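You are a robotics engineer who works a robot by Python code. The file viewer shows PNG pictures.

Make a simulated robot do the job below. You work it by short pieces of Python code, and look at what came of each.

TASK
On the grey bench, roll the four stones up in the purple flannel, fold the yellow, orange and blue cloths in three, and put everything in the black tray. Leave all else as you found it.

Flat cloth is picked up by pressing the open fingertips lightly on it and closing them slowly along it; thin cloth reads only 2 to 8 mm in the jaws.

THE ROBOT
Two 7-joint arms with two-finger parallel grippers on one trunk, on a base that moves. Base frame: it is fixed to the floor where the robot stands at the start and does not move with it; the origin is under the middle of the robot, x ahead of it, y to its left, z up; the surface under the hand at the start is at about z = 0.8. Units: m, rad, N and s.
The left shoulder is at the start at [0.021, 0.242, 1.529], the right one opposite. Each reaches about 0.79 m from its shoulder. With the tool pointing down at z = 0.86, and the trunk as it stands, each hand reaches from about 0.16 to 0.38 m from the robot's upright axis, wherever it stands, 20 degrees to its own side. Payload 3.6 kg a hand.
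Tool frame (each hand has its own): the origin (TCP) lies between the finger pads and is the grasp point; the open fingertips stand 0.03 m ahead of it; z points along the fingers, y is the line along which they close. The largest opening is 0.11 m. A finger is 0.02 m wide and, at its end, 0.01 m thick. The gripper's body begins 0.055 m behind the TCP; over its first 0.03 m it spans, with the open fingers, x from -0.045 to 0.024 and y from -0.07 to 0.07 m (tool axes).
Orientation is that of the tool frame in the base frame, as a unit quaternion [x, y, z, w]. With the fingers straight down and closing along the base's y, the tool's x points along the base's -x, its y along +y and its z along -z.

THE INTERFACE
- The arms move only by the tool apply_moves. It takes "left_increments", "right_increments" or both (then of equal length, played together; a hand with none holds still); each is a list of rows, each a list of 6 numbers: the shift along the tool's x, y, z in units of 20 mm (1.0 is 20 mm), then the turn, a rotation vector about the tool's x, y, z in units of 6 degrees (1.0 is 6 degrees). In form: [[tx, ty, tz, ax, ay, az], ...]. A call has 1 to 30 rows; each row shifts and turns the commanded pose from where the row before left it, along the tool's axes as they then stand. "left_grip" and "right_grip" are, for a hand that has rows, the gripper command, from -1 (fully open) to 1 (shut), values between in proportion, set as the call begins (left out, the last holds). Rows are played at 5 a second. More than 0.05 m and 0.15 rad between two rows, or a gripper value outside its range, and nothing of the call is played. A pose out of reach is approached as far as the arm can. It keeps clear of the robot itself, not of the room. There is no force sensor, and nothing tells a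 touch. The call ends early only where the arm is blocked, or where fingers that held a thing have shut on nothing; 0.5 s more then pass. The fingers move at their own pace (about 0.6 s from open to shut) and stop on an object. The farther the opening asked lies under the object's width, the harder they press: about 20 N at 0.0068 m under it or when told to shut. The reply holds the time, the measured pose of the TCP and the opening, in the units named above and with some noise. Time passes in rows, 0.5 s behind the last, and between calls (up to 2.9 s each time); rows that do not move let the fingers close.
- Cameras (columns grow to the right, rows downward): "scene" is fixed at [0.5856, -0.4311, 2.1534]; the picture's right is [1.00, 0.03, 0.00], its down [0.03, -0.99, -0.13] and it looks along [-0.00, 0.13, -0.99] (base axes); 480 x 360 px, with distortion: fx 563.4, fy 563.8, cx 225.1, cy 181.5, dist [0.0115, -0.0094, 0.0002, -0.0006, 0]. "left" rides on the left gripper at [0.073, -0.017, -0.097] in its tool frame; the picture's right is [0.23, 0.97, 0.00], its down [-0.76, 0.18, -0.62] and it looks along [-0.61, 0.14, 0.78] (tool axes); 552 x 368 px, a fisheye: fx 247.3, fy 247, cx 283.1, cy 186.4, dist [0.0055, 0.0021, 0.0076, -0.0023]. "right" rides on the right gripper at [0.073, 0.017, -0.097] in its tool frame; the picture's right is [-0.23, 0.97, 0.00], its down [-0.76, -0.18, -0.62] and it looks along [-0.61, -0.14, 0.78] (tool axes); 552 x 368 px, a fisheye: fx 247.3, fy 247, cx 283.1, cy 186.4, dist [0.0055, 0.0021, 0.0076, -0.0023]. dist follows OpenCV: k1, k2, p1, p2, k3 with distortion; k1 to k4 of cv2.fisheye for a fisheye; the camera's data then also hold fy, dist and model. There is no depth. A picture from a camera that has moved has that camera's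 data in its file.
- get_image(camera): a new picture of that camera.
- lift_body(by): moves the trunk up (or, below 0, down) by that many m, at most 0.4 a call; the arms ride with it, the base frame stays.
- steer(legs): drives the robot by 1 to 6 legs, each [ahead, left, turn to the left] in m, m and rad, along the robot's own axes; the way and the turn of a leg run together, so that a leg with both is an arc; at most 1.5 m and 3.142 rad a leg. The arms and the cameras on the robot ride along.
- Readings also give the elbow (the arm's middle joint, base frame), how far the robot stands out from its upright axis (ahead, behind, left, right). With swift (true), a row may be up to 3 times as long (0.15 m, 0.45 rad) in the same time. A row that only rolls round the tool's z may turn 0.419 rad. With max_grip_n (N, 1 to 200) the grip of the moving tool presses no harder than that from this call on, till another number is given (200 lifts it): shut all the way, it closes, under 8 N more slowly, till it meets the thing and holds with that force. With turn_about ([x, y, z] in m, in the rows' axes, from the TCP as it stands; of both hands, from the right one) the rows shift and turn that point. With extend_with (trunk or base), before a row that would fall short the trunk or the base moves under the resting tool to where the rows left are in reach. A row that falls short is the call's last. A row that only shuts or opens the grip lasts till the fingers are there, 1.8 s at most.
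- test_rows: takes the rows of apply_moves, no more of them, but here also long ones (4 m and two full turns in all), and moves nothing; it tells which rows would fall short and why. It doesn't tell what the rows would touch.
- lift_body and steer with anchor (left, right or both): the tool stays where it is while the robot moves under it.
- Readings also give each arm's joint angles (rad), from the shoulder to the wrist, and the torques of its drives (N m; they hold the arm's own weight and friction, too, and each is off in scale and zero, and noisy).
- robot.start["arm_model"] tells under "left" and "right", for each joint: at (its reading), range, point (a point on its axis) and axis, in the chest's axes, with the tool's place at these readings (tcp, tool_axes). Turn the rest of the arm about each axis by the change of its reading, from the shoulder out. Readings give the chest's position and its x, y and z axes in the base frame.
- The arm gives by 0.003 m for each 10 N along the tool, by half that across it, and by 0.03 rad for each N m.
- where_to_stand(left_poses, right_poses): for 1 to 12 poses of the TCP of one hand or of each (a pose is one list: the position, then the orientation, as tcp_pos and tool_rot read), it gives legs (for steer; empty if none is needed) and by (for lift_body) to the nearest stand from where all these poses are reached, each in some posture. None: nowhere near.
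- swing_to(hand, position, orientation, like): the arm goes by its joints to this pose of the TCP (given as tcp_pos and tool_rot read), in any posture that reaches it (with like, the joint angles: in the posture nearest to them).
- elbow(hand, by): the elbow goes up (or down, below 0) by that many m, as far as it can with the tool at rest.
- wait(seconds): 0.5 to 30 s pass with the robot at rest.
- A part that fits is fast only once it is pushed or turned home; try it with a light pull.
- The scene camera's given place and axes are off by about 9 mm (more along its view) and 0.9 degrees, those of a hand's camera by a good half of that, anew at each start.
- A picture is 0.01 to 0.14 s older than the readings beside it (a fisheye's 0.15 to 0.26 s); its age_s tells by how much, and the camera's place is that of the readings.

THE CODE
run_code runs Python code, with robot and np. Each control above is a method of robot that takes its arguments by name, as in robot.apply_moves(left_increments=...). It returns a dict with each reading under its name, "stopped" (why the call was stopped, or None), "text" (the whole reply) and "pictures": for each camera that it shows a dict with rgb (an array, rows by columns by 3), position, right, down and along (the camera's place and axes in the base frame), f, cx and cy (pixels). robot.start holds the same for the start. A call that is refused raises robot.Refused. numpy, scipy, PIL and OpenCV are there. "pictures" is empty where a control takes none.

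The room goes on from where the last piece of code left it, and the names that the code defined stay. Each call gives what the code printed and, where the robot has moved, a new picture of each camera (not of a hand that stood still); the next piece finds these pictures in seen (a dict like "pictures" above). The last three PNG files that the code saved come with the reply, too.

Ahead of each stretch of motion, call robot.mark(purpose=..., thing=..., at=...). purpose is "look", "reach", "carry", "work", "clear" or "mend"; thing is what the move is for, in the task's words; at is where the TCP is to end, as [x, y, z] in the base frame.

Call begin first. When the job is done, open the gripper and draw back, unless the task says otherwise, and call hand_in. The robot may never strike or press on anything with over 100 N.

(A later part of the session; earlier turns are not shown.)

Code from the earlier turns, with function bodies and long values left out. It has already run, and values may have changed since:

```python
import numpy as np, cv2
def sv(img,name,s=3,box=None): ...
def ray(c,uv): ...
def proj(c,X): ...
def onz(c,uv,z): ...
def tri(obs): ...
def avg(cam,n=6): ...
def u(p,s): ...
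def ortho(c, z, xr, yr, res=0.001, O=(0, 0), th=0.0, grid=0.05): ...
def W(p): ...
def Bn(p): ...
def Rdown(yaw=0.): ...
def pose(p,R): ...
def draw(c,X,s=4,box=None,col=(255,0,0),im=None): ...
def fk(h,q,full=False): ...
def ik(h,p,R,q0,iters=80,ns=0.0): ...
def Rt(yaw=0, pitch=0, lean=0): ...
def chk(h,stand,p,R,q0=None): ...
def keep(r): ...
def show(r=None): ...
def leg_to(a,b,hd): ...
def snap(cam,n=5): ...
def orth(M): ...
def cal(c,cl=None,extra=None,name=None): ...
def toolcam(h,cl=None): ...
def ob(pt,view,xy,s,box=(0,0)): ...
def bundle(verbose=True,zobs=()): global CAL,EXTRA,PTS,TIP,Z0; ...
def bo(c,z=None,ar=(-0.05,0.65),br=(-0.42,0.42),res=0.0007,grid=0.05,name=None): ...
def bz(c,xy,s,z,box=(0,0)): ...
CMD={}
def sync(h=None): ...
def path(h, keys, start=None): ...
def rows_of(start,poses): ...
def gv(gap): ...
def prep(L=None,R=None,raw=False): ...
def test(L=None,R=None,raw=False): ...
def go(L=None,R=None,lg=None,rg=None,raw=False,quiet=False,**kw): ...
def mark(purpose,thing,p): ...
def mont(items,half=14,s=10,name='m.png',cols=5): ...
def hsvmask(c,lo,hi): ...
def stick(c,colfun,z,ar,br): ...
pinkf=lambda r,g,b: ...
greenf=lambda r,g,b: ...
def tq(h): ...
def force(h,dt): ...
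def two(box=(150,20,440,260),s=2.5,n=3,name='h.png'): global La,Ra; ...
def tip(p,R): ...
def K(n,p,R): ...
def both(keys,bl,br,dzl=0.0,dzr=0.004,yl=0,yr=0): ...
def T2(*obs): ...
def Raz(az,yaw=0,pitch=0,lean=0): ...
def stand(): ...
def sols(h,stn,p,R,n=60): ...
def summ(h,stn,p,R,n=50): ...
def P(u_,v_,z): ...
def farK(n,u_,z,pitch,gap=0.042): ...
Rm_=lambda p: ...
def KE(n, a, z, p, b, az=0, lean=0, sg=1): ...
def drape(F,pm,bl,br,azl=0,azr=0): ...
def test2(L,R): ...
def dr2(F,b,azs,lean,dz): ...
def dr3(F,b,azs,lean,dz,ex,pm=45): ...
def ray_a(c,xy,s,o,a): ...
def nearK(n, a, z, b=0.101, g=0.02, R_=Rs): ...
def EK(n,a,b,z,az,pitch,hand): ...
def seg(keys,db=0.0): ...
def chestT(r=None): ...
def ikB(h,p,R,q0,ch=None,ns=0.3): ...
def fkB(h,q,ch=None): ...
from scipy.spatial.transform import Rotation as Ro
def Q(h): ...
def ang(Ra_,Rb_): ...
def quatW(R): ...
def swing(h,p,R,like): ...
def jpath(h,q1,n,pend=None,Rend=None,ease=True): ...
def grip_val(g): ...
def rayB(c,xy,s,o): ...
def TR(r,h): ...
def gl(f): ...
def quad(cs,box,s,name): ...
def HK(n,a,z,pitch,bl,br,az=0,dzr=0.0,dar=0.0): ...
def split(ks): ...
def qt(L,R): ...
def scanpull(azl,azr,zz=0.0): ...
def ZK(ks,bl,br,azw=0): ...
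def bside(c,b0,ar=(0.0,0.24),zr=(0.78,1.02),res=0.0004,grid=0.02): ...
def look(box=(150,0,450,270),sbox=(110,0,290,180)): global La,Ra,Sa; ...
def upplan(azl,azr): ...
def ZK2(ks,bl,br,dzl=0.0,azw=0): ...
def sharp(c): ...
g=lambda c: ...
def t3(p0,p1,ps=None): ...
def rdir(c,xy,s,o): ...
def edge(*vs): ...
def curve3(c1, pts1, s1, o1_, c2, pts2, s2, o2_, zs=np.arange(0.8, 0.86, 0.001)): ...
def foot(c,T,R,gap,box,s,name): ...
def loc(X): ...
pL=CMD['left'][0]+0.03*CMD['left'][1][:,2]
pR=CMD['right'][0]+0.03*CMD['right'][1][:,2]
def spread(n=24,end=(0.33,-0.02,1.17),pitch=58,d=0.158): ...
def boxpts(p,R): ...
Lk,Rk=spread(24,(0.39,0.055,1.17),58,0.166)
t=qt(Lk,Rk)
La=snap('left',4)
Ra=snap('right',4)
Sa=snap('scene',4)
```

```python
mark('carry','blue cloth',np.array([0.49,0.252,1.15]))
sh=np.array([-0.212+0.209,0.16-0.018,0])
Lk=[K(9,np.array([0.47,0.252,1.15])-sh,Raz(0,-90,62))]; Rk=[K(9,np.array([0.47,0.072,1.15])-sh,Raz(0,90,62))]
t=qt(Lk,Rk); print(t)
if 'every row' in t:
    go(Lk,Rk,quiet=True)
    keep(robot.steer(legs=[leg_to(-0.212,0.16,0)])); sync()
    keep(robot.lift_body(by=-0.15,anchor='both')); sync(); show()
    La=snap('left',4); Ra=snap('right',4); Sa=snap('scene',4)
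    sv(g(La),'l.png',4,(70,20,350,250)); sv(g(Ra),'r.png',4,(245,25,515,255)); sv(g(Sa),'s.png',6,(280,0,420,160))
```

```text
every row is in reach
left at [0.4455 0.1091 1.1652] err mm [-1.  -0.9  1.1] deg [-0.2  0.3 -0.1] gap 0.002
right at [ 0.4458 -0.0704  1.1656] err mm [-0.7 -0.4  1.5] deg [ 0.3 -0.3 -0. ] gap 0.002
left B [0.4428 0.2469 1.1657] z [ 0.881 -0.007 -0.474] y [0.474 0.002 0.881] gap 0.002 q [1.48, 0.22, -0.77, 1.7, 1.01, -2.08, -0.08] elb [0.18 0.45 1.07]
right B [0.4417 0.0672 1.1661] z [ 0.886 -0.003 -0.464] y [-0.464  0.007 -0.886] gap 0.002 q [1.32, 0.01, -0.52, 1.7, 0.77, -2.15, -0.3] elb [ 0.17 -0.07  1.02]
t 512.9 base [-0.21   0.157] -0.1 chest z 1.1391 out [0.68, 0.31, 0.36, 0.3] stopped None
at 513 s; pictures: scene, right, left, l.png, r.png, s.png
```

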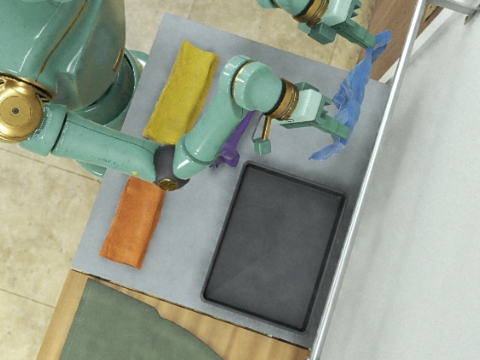

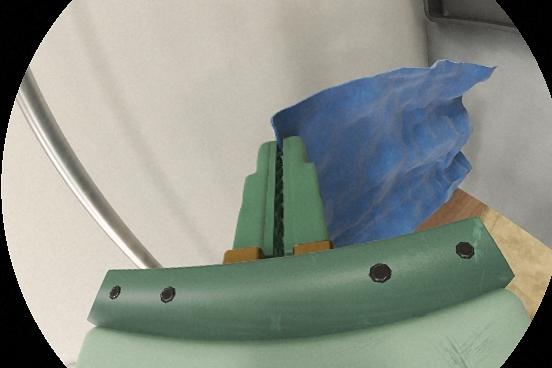

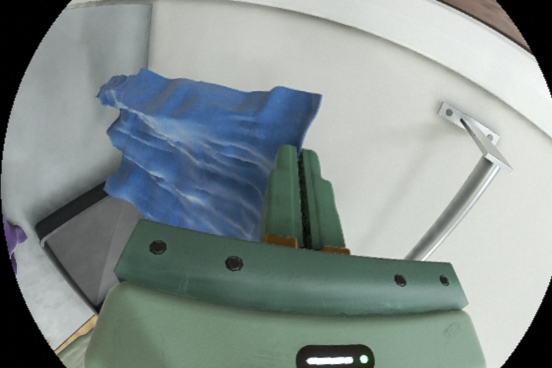

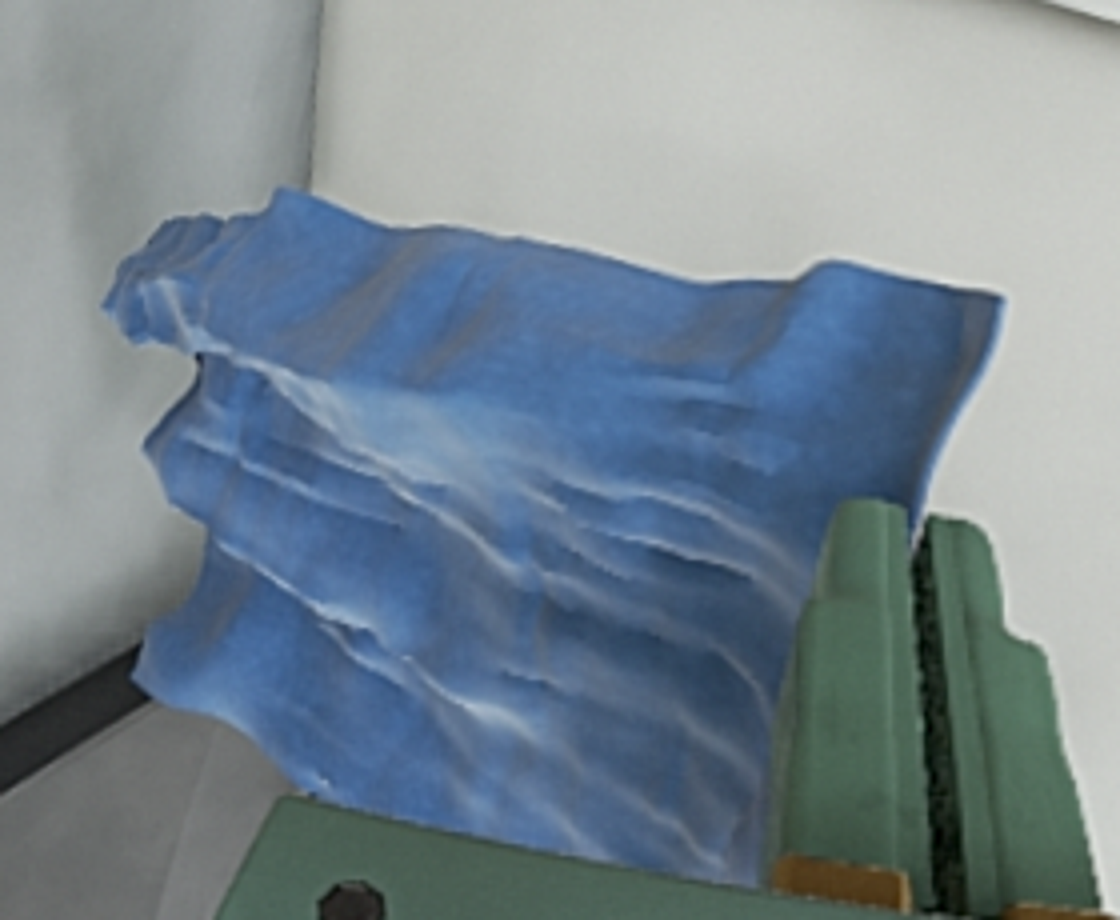

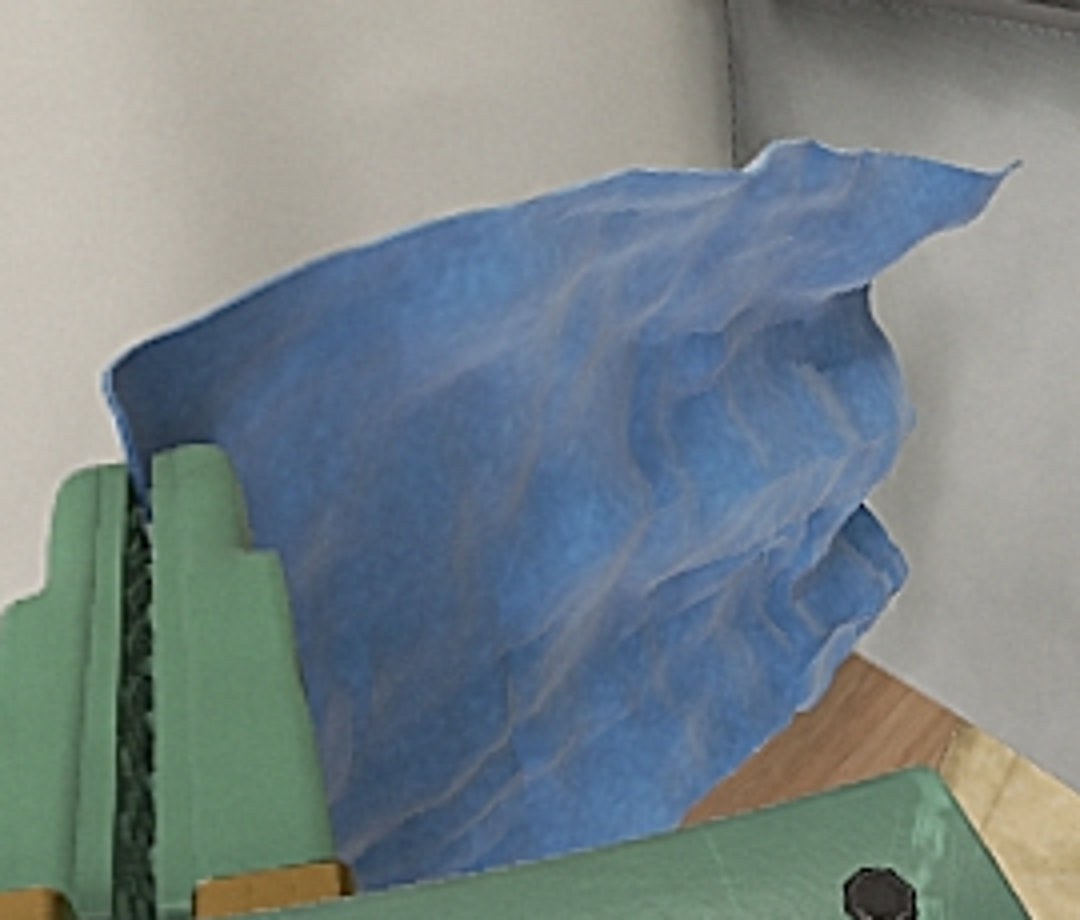

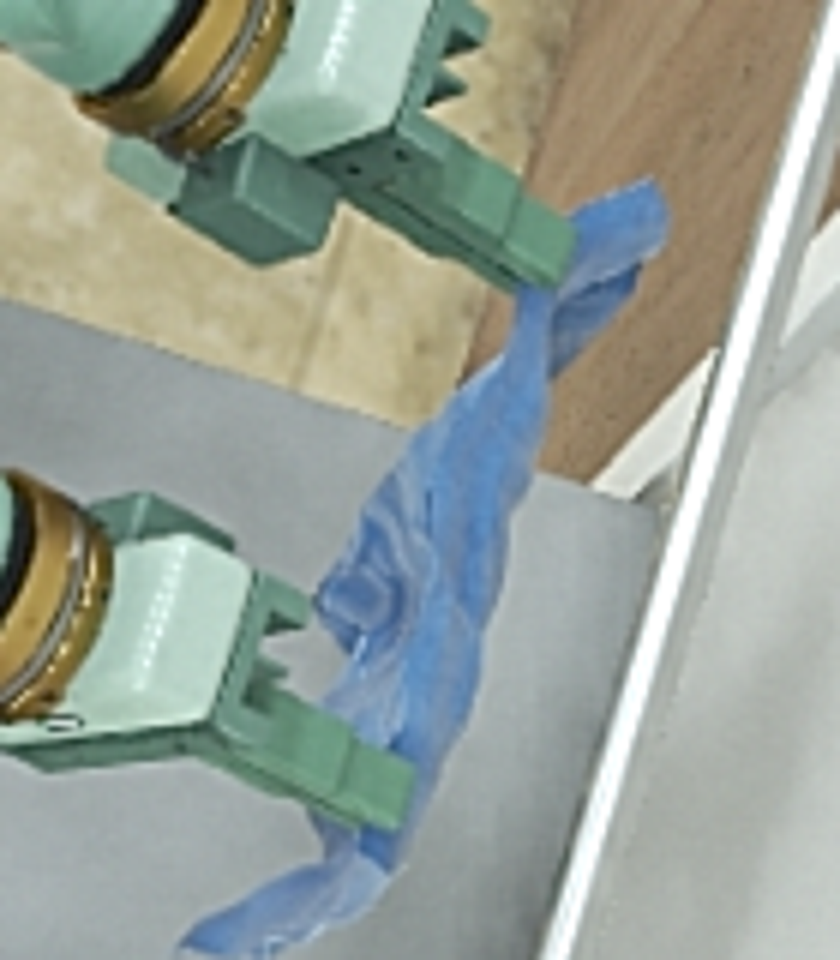

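```python
oL=(70,20); oR=(245,25); oS=(280,0)
print('BR',T2((La,(135,680),4,oL),(Ra,(1022,162),4,oR),(Sa,(180,950),6,oS)))
print('BL',T2((La,(105,305),4,oL),(Ra,(908,575),4,oR)),T2((La,(105,305),4,oL),(Ra,(908,575),4,oR),(Sa,(318,600),6,oS)))
print('mid',T2((La,(145,447),4,oL),(Ra,(915,420),4,oR)),T2((La,(200,357),4,oL),(Ra,(862,502),4,oR)),T2((La,(210,530),4,oL),(Ra,(868,287),4,oR)))
print('C1',T2((La,(1005,297),4,oL),(Sa,(655,178),6,oS)))
bl,br=0.250,0.068
ks=[(6,0.53,1.10,62),(5,0.51,1.075,60),(6,0.455,1.055,55),(6,0.40,1.025,48),(6,0.35,0.985,38)]
print(qt(*ZK2(ks,bl,br)))
```

```text
BR (array([0.449 , 0.0639, 0.8789]), [0.0024, 0.0033, 0.0047])
BL (array([0.4637, 0.2117, 0.8817]), [0.0014, 0.0014]) (array([0.4629, 0.213 , 0.8833]), [0.0015, 0.0026, 0.0025])
mid (array([0.4737, 0.1548, 0.8779]), [0.0018, 0.0018]) (array([0.4884, 0.1873, 0.8914]), [0.0026, 0.0026]) (array([0.4945, 0.1124, 0.8821]), [0.0027, 0.0027])
C1 (array([0.4918, 0.2861, 1.1487]), [0.0024, 0.0024])
every row is in reach
at 513 s; pictures: scene
```

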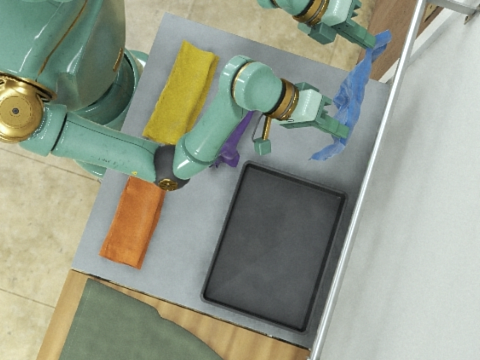

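```python
ks=[(7,0.532,1.088,62),(4,0.515,1.063,60),(7,0.445,1.043,55)]
Lk,Rk=ZK2(ks,bl,br)
t=qt(Lk,Rk); print(t)
if 'every row' in t:
    mark('work','blue cloth',Lk[-1][1]); go(Lk,Rk)
    La=snap('left',4); Ra=snap('right',4); Sa=snap('scene',4)
    sv(g(La),'l.png',4,(90,20,350,250)); sv(g(Ra),'r.png',4,(245,25,495,255)); sv(g(Sa),'s.png',6,(260,20,400,180))
```

```text
every row is in reach
left at [0.4208 0.2509 1.0595] err mm [ 0.4  0.9 -0.7] deg [ 0.   0.1 -0.2] gap 0.002
right at [0.4209 0.0689 1.0594] err mm [ 0.4  0.9 -0.8] deg [-0.2 -0.1 -0.2] gap 0.002
left B [0.4208 0.2509 1.0595] z [ 0.818 -0.002 -0.576] y [ 0.576 -0.002  0.818] gap 0.002 q [1.26, 0.28, -0.81, 1.82, 0.98, -2.08, -0.02] elb [0.16 0.46 1.01]
right B [0.4209 0.0689 1.0594] z [ 0.821 -0.005 -0.572] y [-0.572 -0.001 -0.821] gap 0.002 q [1.09, 0.05, -0.56, 1.81, 0.74, -2.15, -0.26] elb [ 0.14 -0.08  0.96]
t 517.5 base [-0.21   0.157] -0.1 chest z 1.139 out [0.66, 0.31, 0.37, 0.31] stopped None
at 518 s; pictures: scene, right, left, l.png, r.png, s.png
```

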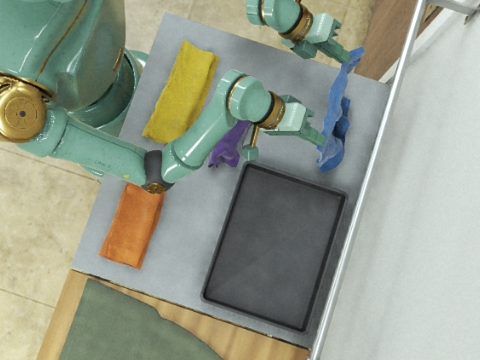

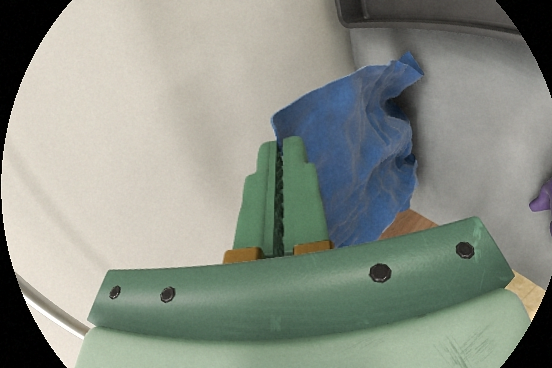

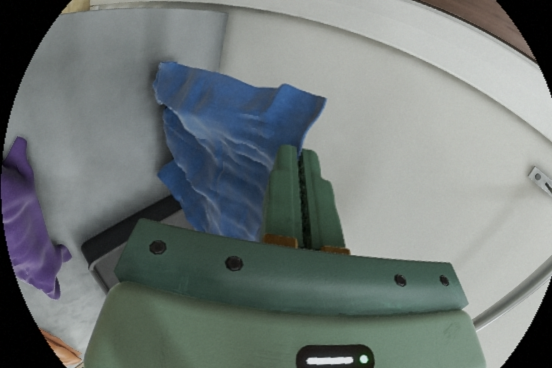

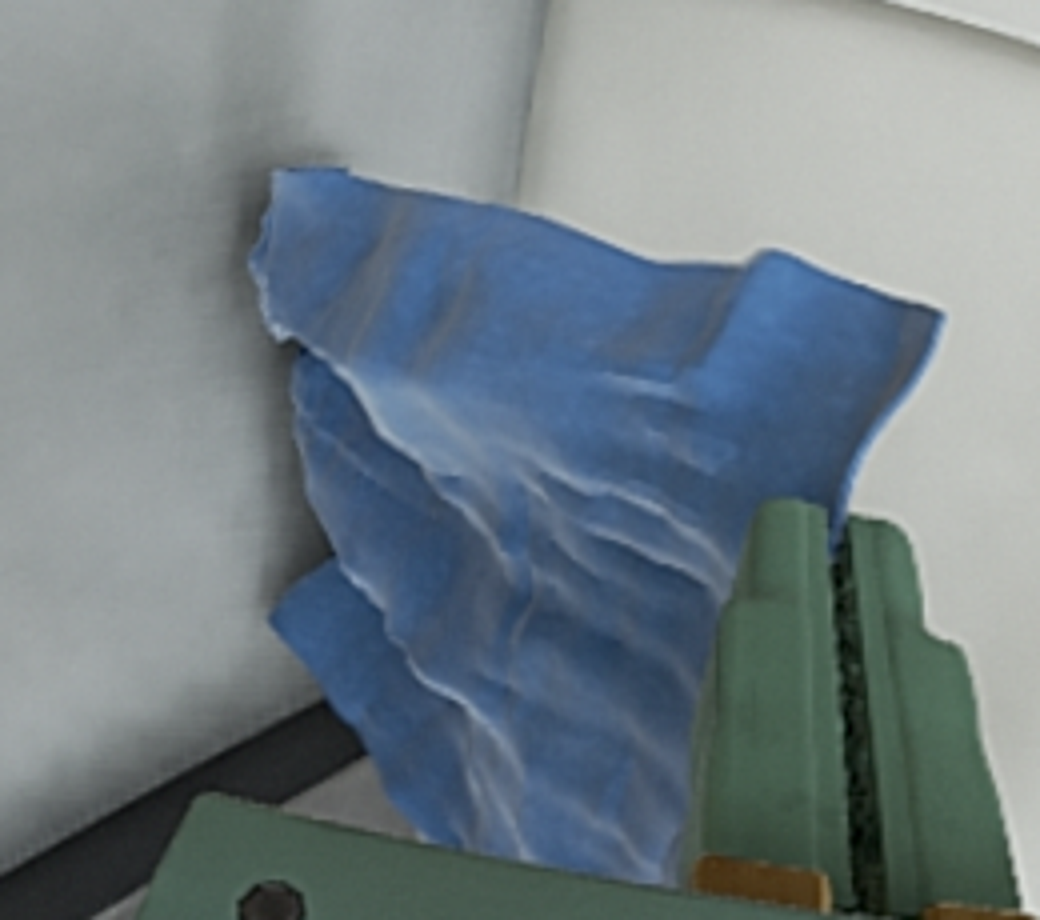

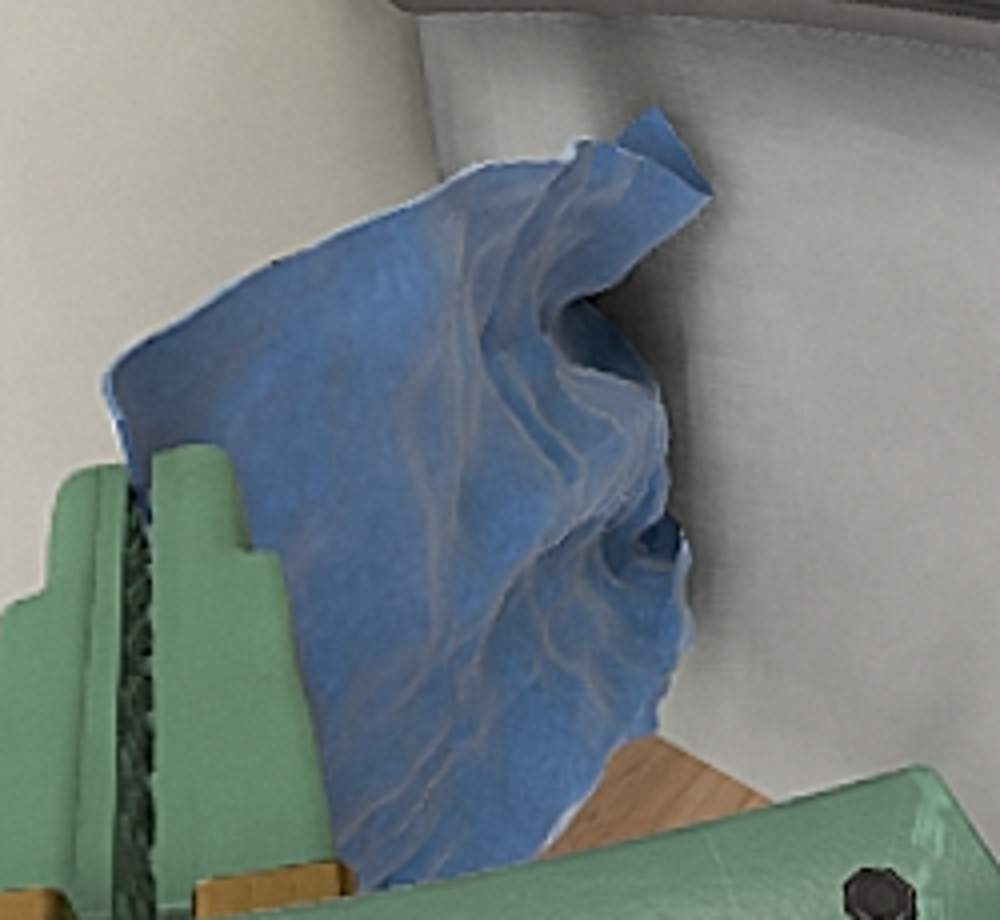

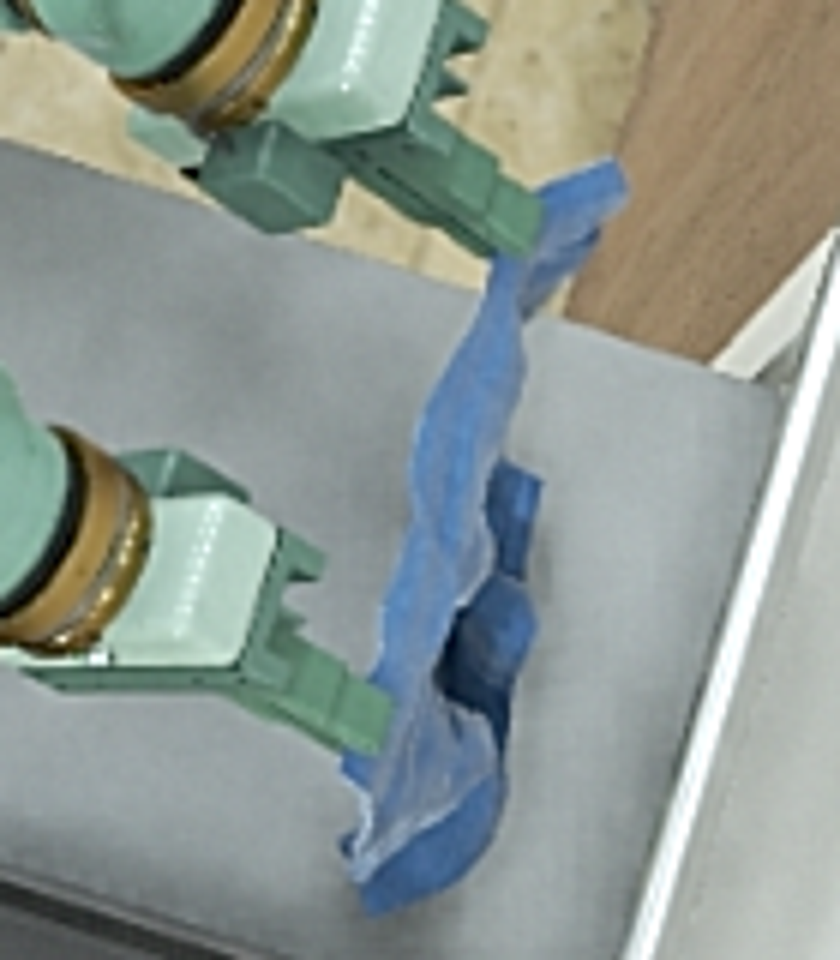

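```python
print(np.round(bz(Sa,[(542,478),(535,620),(505,800),(372,915)],6,0.803,(260,20)),3).tolist())
ks=[(5,0.405,1.015,46),(5,0.365,0.980,36)]
Lk,Rk=ZK2(ks,bl,br)
t=qt(Lk,Rk); print(t)
if 'every row' in t:
    mark('work','blue cloth',Lk[-1][1]); go(Lk,Rk)
    La=snap('left',4); Ra=snap('right',4); Sa=snap('scene',4)
    sv(g(La),'l.png',4,(140,20,380,250)); sv(g(Ra),'r.png',4,(225,25,455,255)); sv(g(Sa),'s.png',6,(240,20,380,180))
```

```text
[[0.513, 0.257, 0.803], [0.527, 0.199, 0.803], [0.536, 0.123, 0.803], [0.498, 0.06, 0.803]]
every row is in reach
left at [0.3475 0.2504 1.0042] err mm [ 0.1  0.4 -0.1] deg [ 0.2  0.  -0.2] gap 0.002
right at [0.3476 0.0685 1.0039] err mm [ 0.3  0.5 -0.4] deg [ 0.  -0.1 -0.1] gap 0.002
left B [0.3475 0.2504 1.0042] z [ 0.587  0.001 -0.809] y [ 0.809 -0.006  0.587] gap 0.002 q [1.24, 0.32, -0.86, 1.95, 1.55, -2.51, 0.42] elb [0.15 0.48 1.  ]
right B [0.3476 0.0685 1.0039] z [ 0.59  -0.001 -0.808] y [-0.808  0.002 -0.59 ] gap 0.002 q [0.87, -0.26, -0.32, 1.94, 0.97, -2.8, -0.12] elb [0.09 0.   0.92]
t 520.3 base [-0.21   0.157] -0.1 chest z 1.1385 out [0.58, 0.31, 0.39, 0.31] stopped None
at 521 s; pictures: scene, right, left, l.png, r.png, s.png
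```

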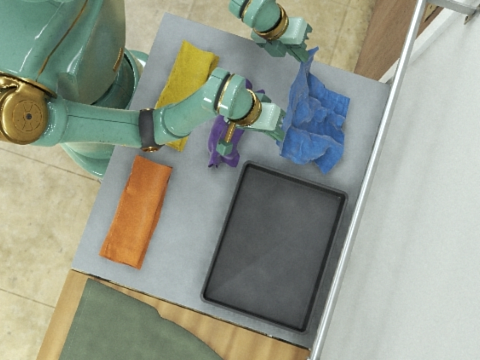

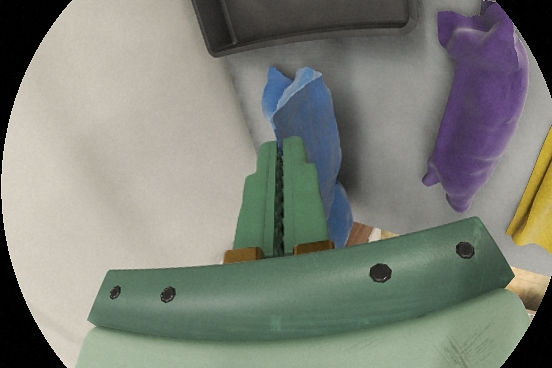

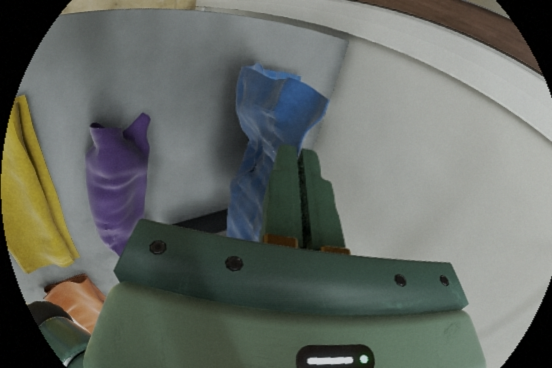

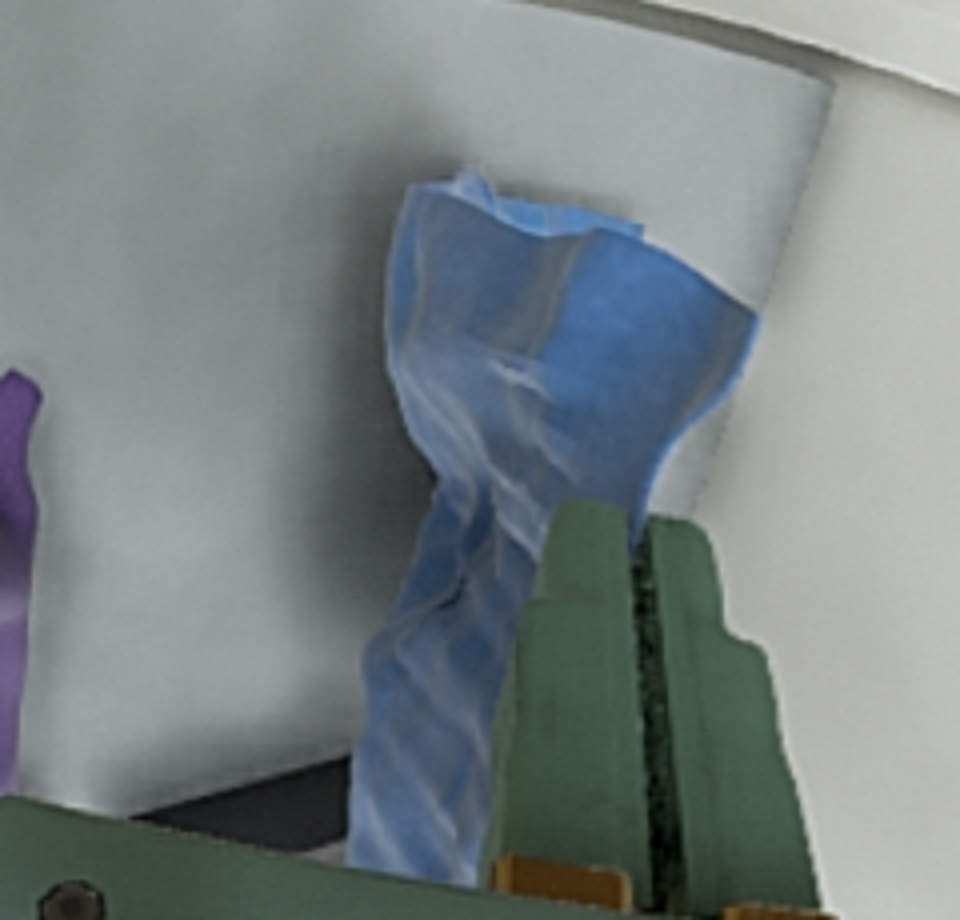

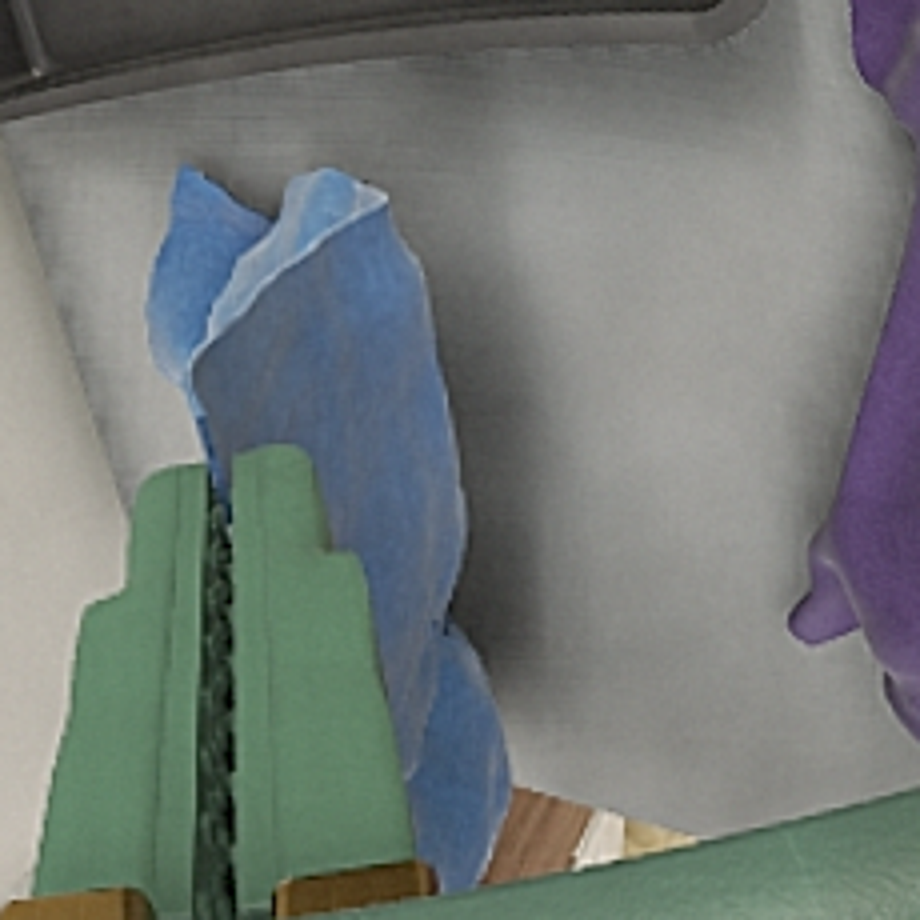

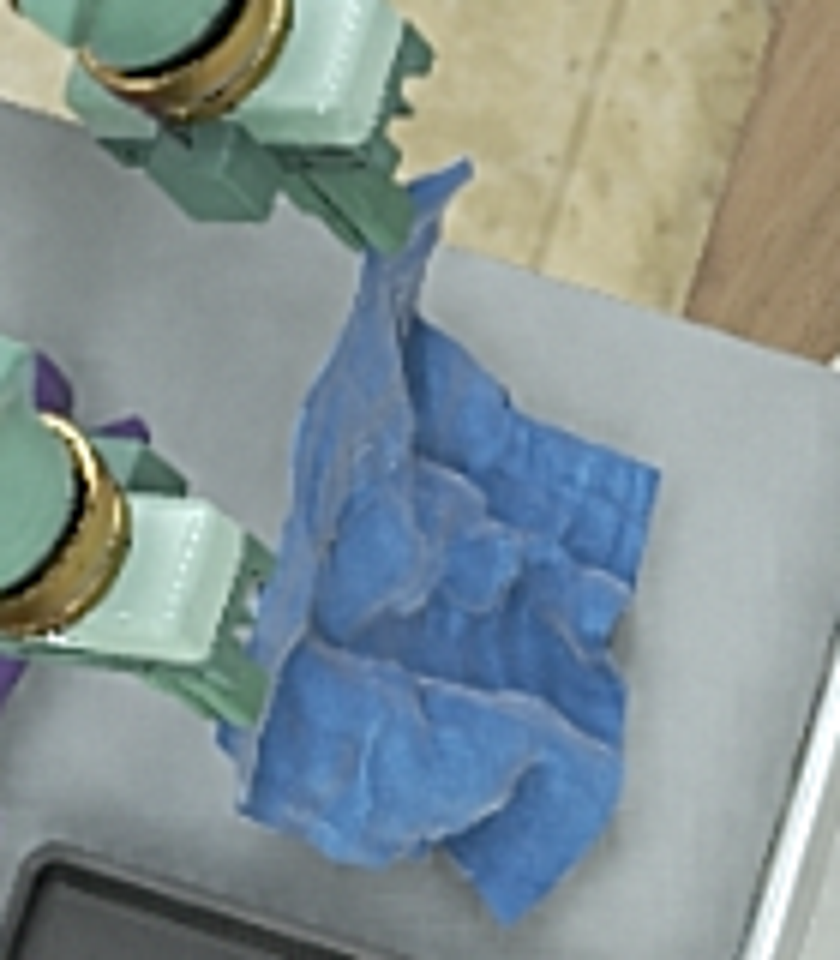

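```python
oS=(240,20)
print(np.round(bz(Sa,[(660,470),(633,590),(625,690),(620,790),(508,925)],6,0.803,oS),3).tolist())
ks=[(6,0.44,0.95,30),(8,0.515,0.897,34)]
Lk,Rk=ZK2(ks,bl,br)
t=qt(Lk,Rk); print(t)
if 'every row' in t:
    mark('work','blue cloth',Lk[-1][1]); go(Lk,Rk)
    La=snap('left',4); Ra=snap('right',4); Sa=snap('scene',4)
    sv(g(La),'l.png',4,(110,20,370,250)); sv(g(Ra),'r.png',4,(225,25,465,255)); sv(g(Sa),'s.png',6,(240,20,380,180))
```

```text
[[0.511, 0.26, 0.803], [0.515, 0.208, 0.803], [0.523, 0.167, 0.803], [0.533, 0.126, 0.803], [0.506, 0.059, 0.803]]
every row is in reach
left at [0.4985 0.2497 0.9214] err mm [ 0.3 -0.3 -0.5] deg [ 0.2  0.1 -0.1] gap 0.002
right at [0.4983 0.0691 0.9218] err mm [ 0.1  1.1 -0.1] deg [ 0.1  0.  -0.1] gap 0.002
left B [0.4985 0.2497 0.9214] z [ 0.557  0.002 -0.83 ] y [ 0.83  -0.004  0.557] gap 0.002 q [1.31, 0.14, -0.87, 1.14, 1.0, -1.7, -0.36] elb [0.17 0.42 1.01]
right B [0.4983 0.0691 0.9218] z [ 0.559  0.001 -0.829] y [-0.829  0.003 -0.559] gap 0.002 q [1.19, -0.01, -0.58, 1.13, 0.76, -1.78, -0.49] elb [ 0.15 -0.07  0.99]
t 524.5 base [-0.21   0.157] -0.1 chest z 1.1382 out [0.73, 0.31, 0.34, 0.3] stopped None
at 525 s; pictures: scene, right, left, l.png, r.png, s.png
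```

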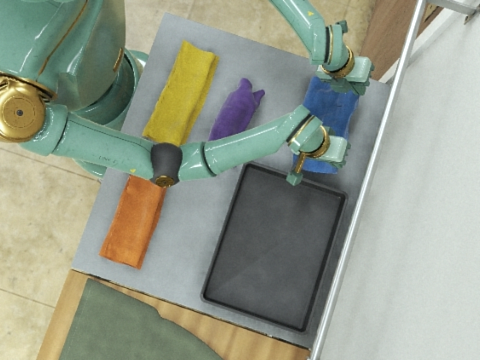

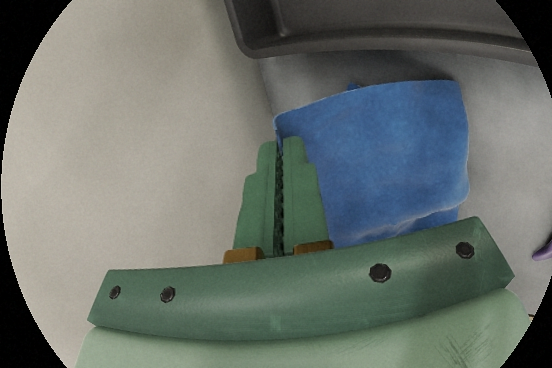

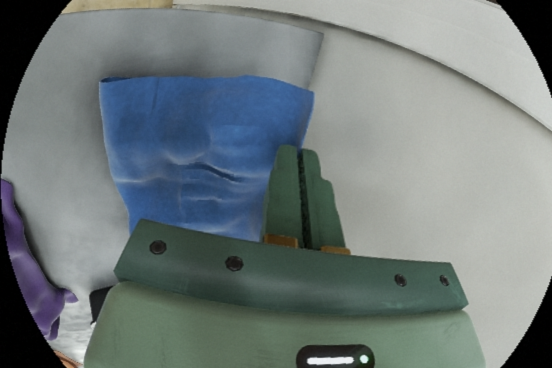

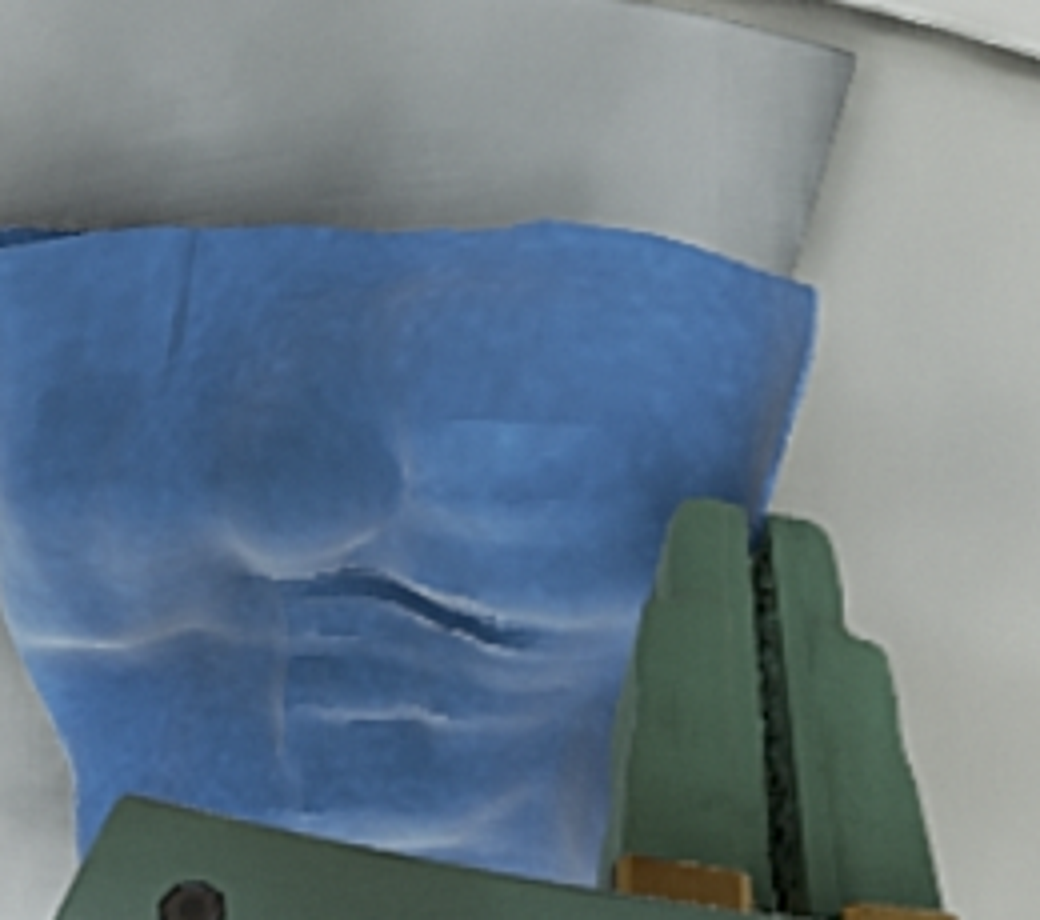

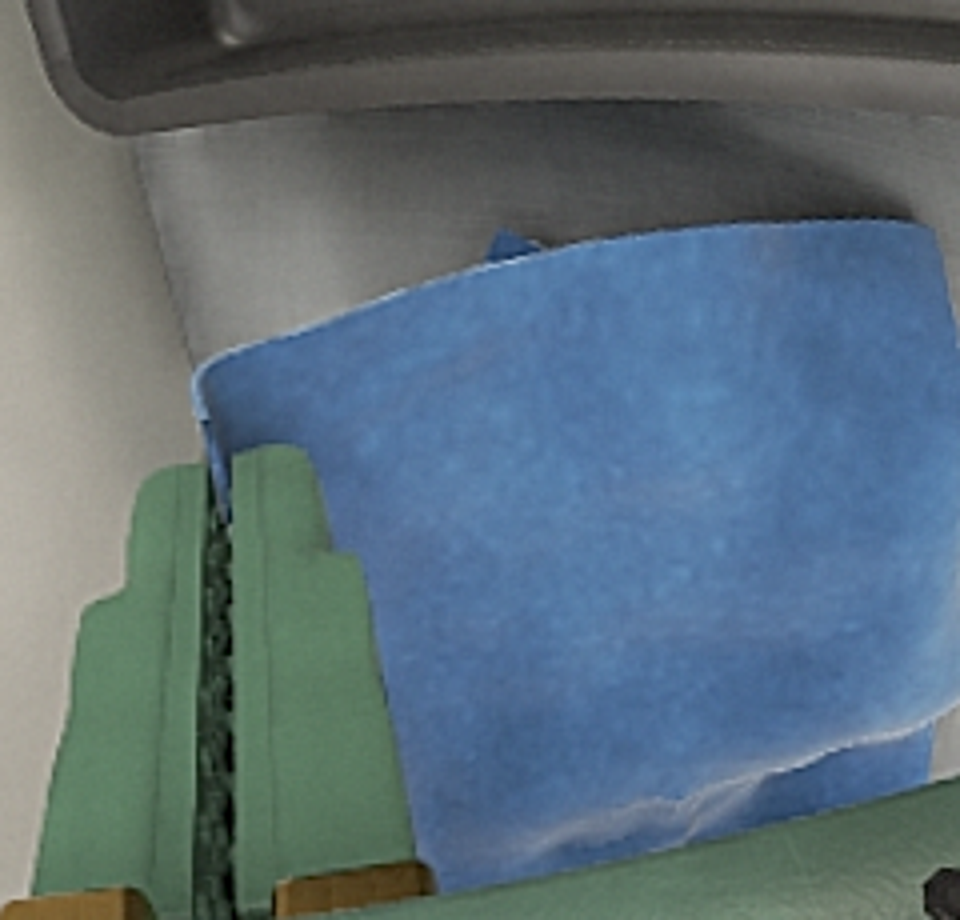

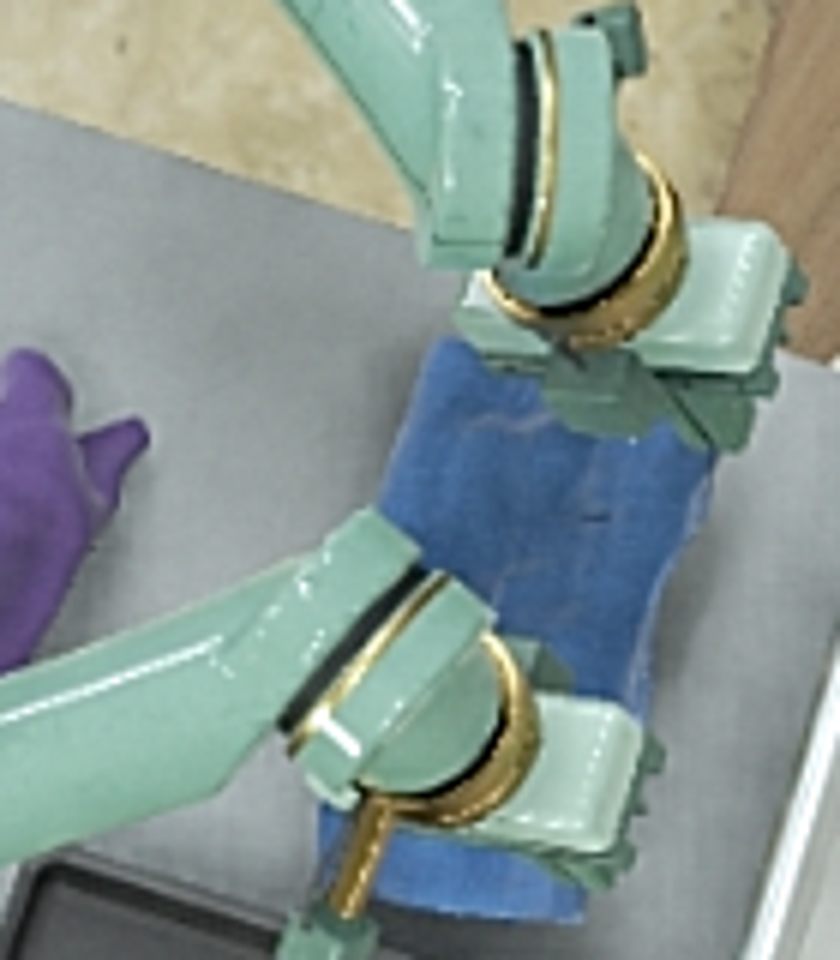

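```python
sv(g(La),'l.png',4,(70,40,340,250)); sv(g(Ra),'r.png',4,(250,40,500,255))
print('left end',T2((La,(100,81),1,(0,0)),(Sa,(440,340),6,oS)))
for z in [0.81,0.825,0.84]:
    print(z,'L',np.round(bz(La,[(100,81),(104,130),(112,175),(128,212)],1,z,(0,0))[:,:2],3).tolist(),'R',np.round(bz(Ra,[(458,82),(466,115),(469,150),(466,200),(458,215)],1,z,(0,0))[:,:2],3).tolist(),'S',np.round(bz(Sa,[(440,340),(410,420),(380,500),(320,810),(320,870)],6,z,oS)[:,:2],3).tolist())
print('E',bz(Ra,[(503,230)],4,0.803,(225,25)))
```

```text
left end (array([0.4062, 0.2792, 0.8187]), [0.0009, 0.0009])
0.81 L [[0.404, 0.277], [0.403, 0.24], [0.403, 0.198], [0.409, 0.152]] R [[0.426, 0.051], [0.418, 0.074], [0.412, 0.101], [0.404, 0.149], [0.407, 0.169]] S [[0.408, 0.282], [0.406, 0.246], [0.404, 0.209], [0.418, 0.078], [0.426, 0.055]]
0.825 L [[0.406, 0.281], [0.405, 0.247], [0.405, 0.208], [0.41, 0.167]] R [[0.426, 0.047], [0.419, 0.068], [0.413, 0.093], [0.406, 0.137], [0.409, 0.155]] S [[0.407, 0.277], [0.405, 0.241], [0.403, 0.205], [0.417, 0.075], [0.424, 0.052]]
0.84 L [[0.407, 0.285], [0.407, 0.254], [0.406, 0.219], [0.411, 0.181]] R [[0.427, 0.043], [0.421, 0.062], [0.415, 0.085], [0.409, 0.125], [0.411, 0.141]] S [[0.406, 0.271], [0.404, 0.235], [0.402, 0.2], [0.416, 0.072], [0.423, 0.049]]
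E [[0.5094 0.0582 0.803 ]]
at 525 s; pictures: l.png, r.png
```

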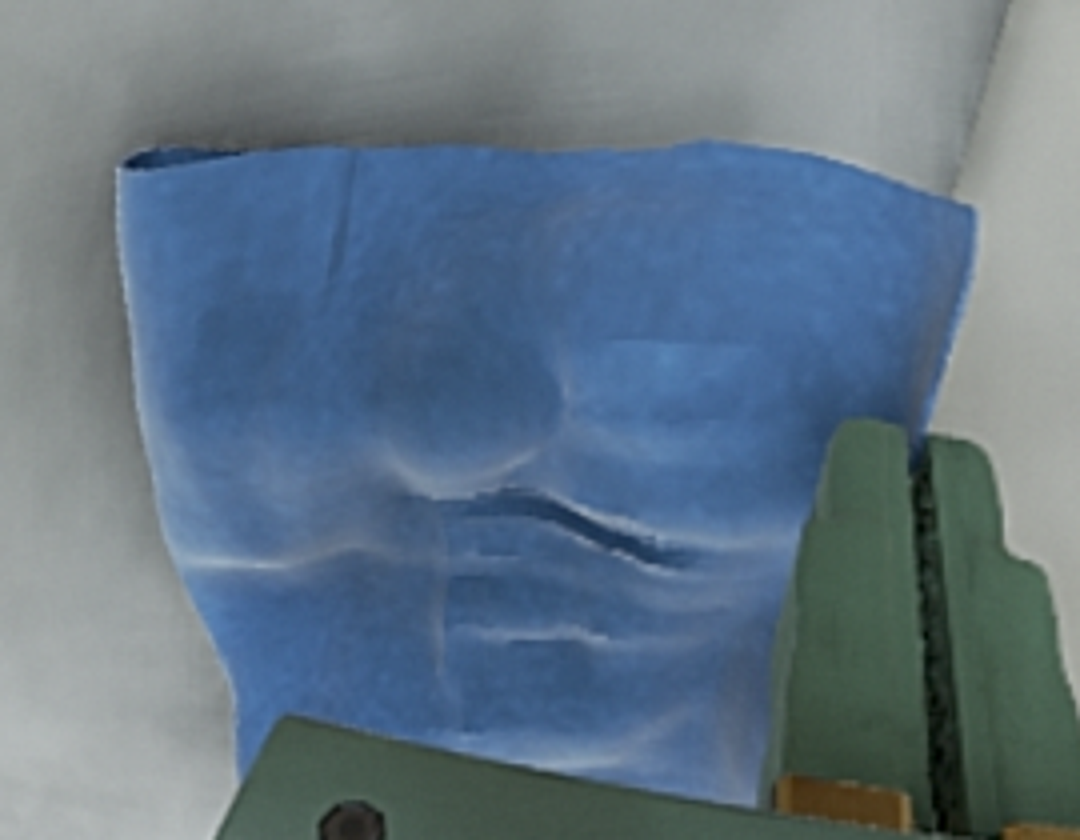

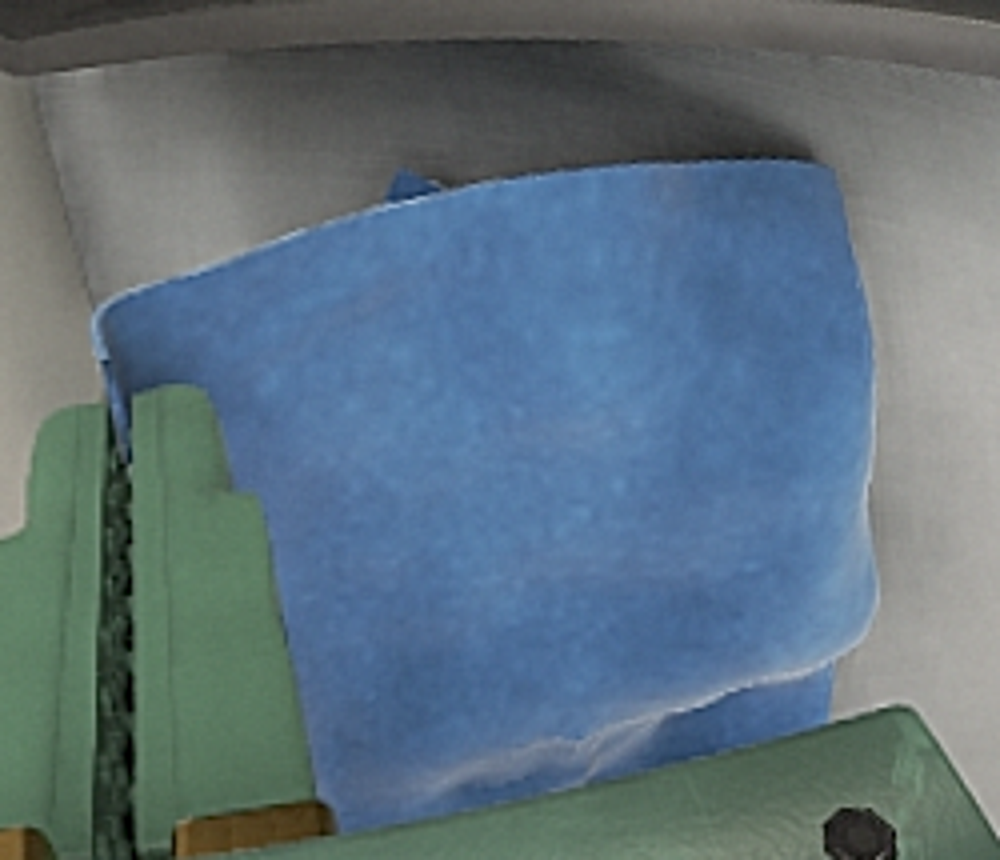

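```python
Lk=[K(3,np.array([0.524,bl,0.908]),Raz(0,-90,36)),K(5,np.array([0.492,bl,0.874]),Raz(0,-90,36)),K(4,np.array([0.458,bl,0.853]),Raz(0,-90,42)),K(4,np.array([0.434,bl,0.845]),Raz(0,-90,47))]
Rk=[K(3,np.array([0.520,br,0.901]),Raz(0,90,36)),K(5,np.array([0.492,br,0.872]),Raz(0,90,36)),K(4,np.array([0.461,br,0.853]),Raz(0,90,42)),K(4,np.array([0.440,br,0.845]),Raz(0,90,47))]
t=qt(Lk,Rk); print(t)
if 'every row' in t:
    mark('work','blue cloth',Lk[-1][1]); go(Lk,Rk)
    La=snap('left',4); Ra=snap('right',4); Sa=snap('scene',4)
    sv(g(La),'l.png',4,(180,40,420,250)); sv(g(Ra),'r.png',4,(170,40,400,255)); sv(g(Sa),'s.png',6,(250,40,390,190))
```

```text
every row is in reach
left at [0.4118 0.2503 0.8649] err mm [-0.2  0.3 -0.6] deg [-0.   0.1 -0.1] gap 0.002
right at [0.4175 0.0694 0.8654] err mm [-0.6  1.4 -0.1] deg [ 0.1  0.  -0.1] gap 0.002
left B [0.4118 0.2503 0.8649] z [ 0.731 -0.002 -0.683] y [ 0.683 -0.002  0.731] gap 0.002 q [0.98, 0.34, -0.98, 1.69, 0.67, -1.66, -0.09] elb [0.11 0.48 0.93]
right B [0.4175 0.0694 0.8654] z [ 0.731 -0.    -0.682] y [-0.682  0.002 -0.731] gap 0.002 q [0.82, 0.16, -0.7, 1.65, 0.5, -1.68, -0.34] elb [ 0.08 -0.11  0.89]
t 528.3 base [-0.21   0.157] -0.1 chest z 1.1382 out [0.66, 0.31, 0.39, 0.34] stopped None
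at 528 s; pictures: scene, right, left, l.png, r.png, s.png
```

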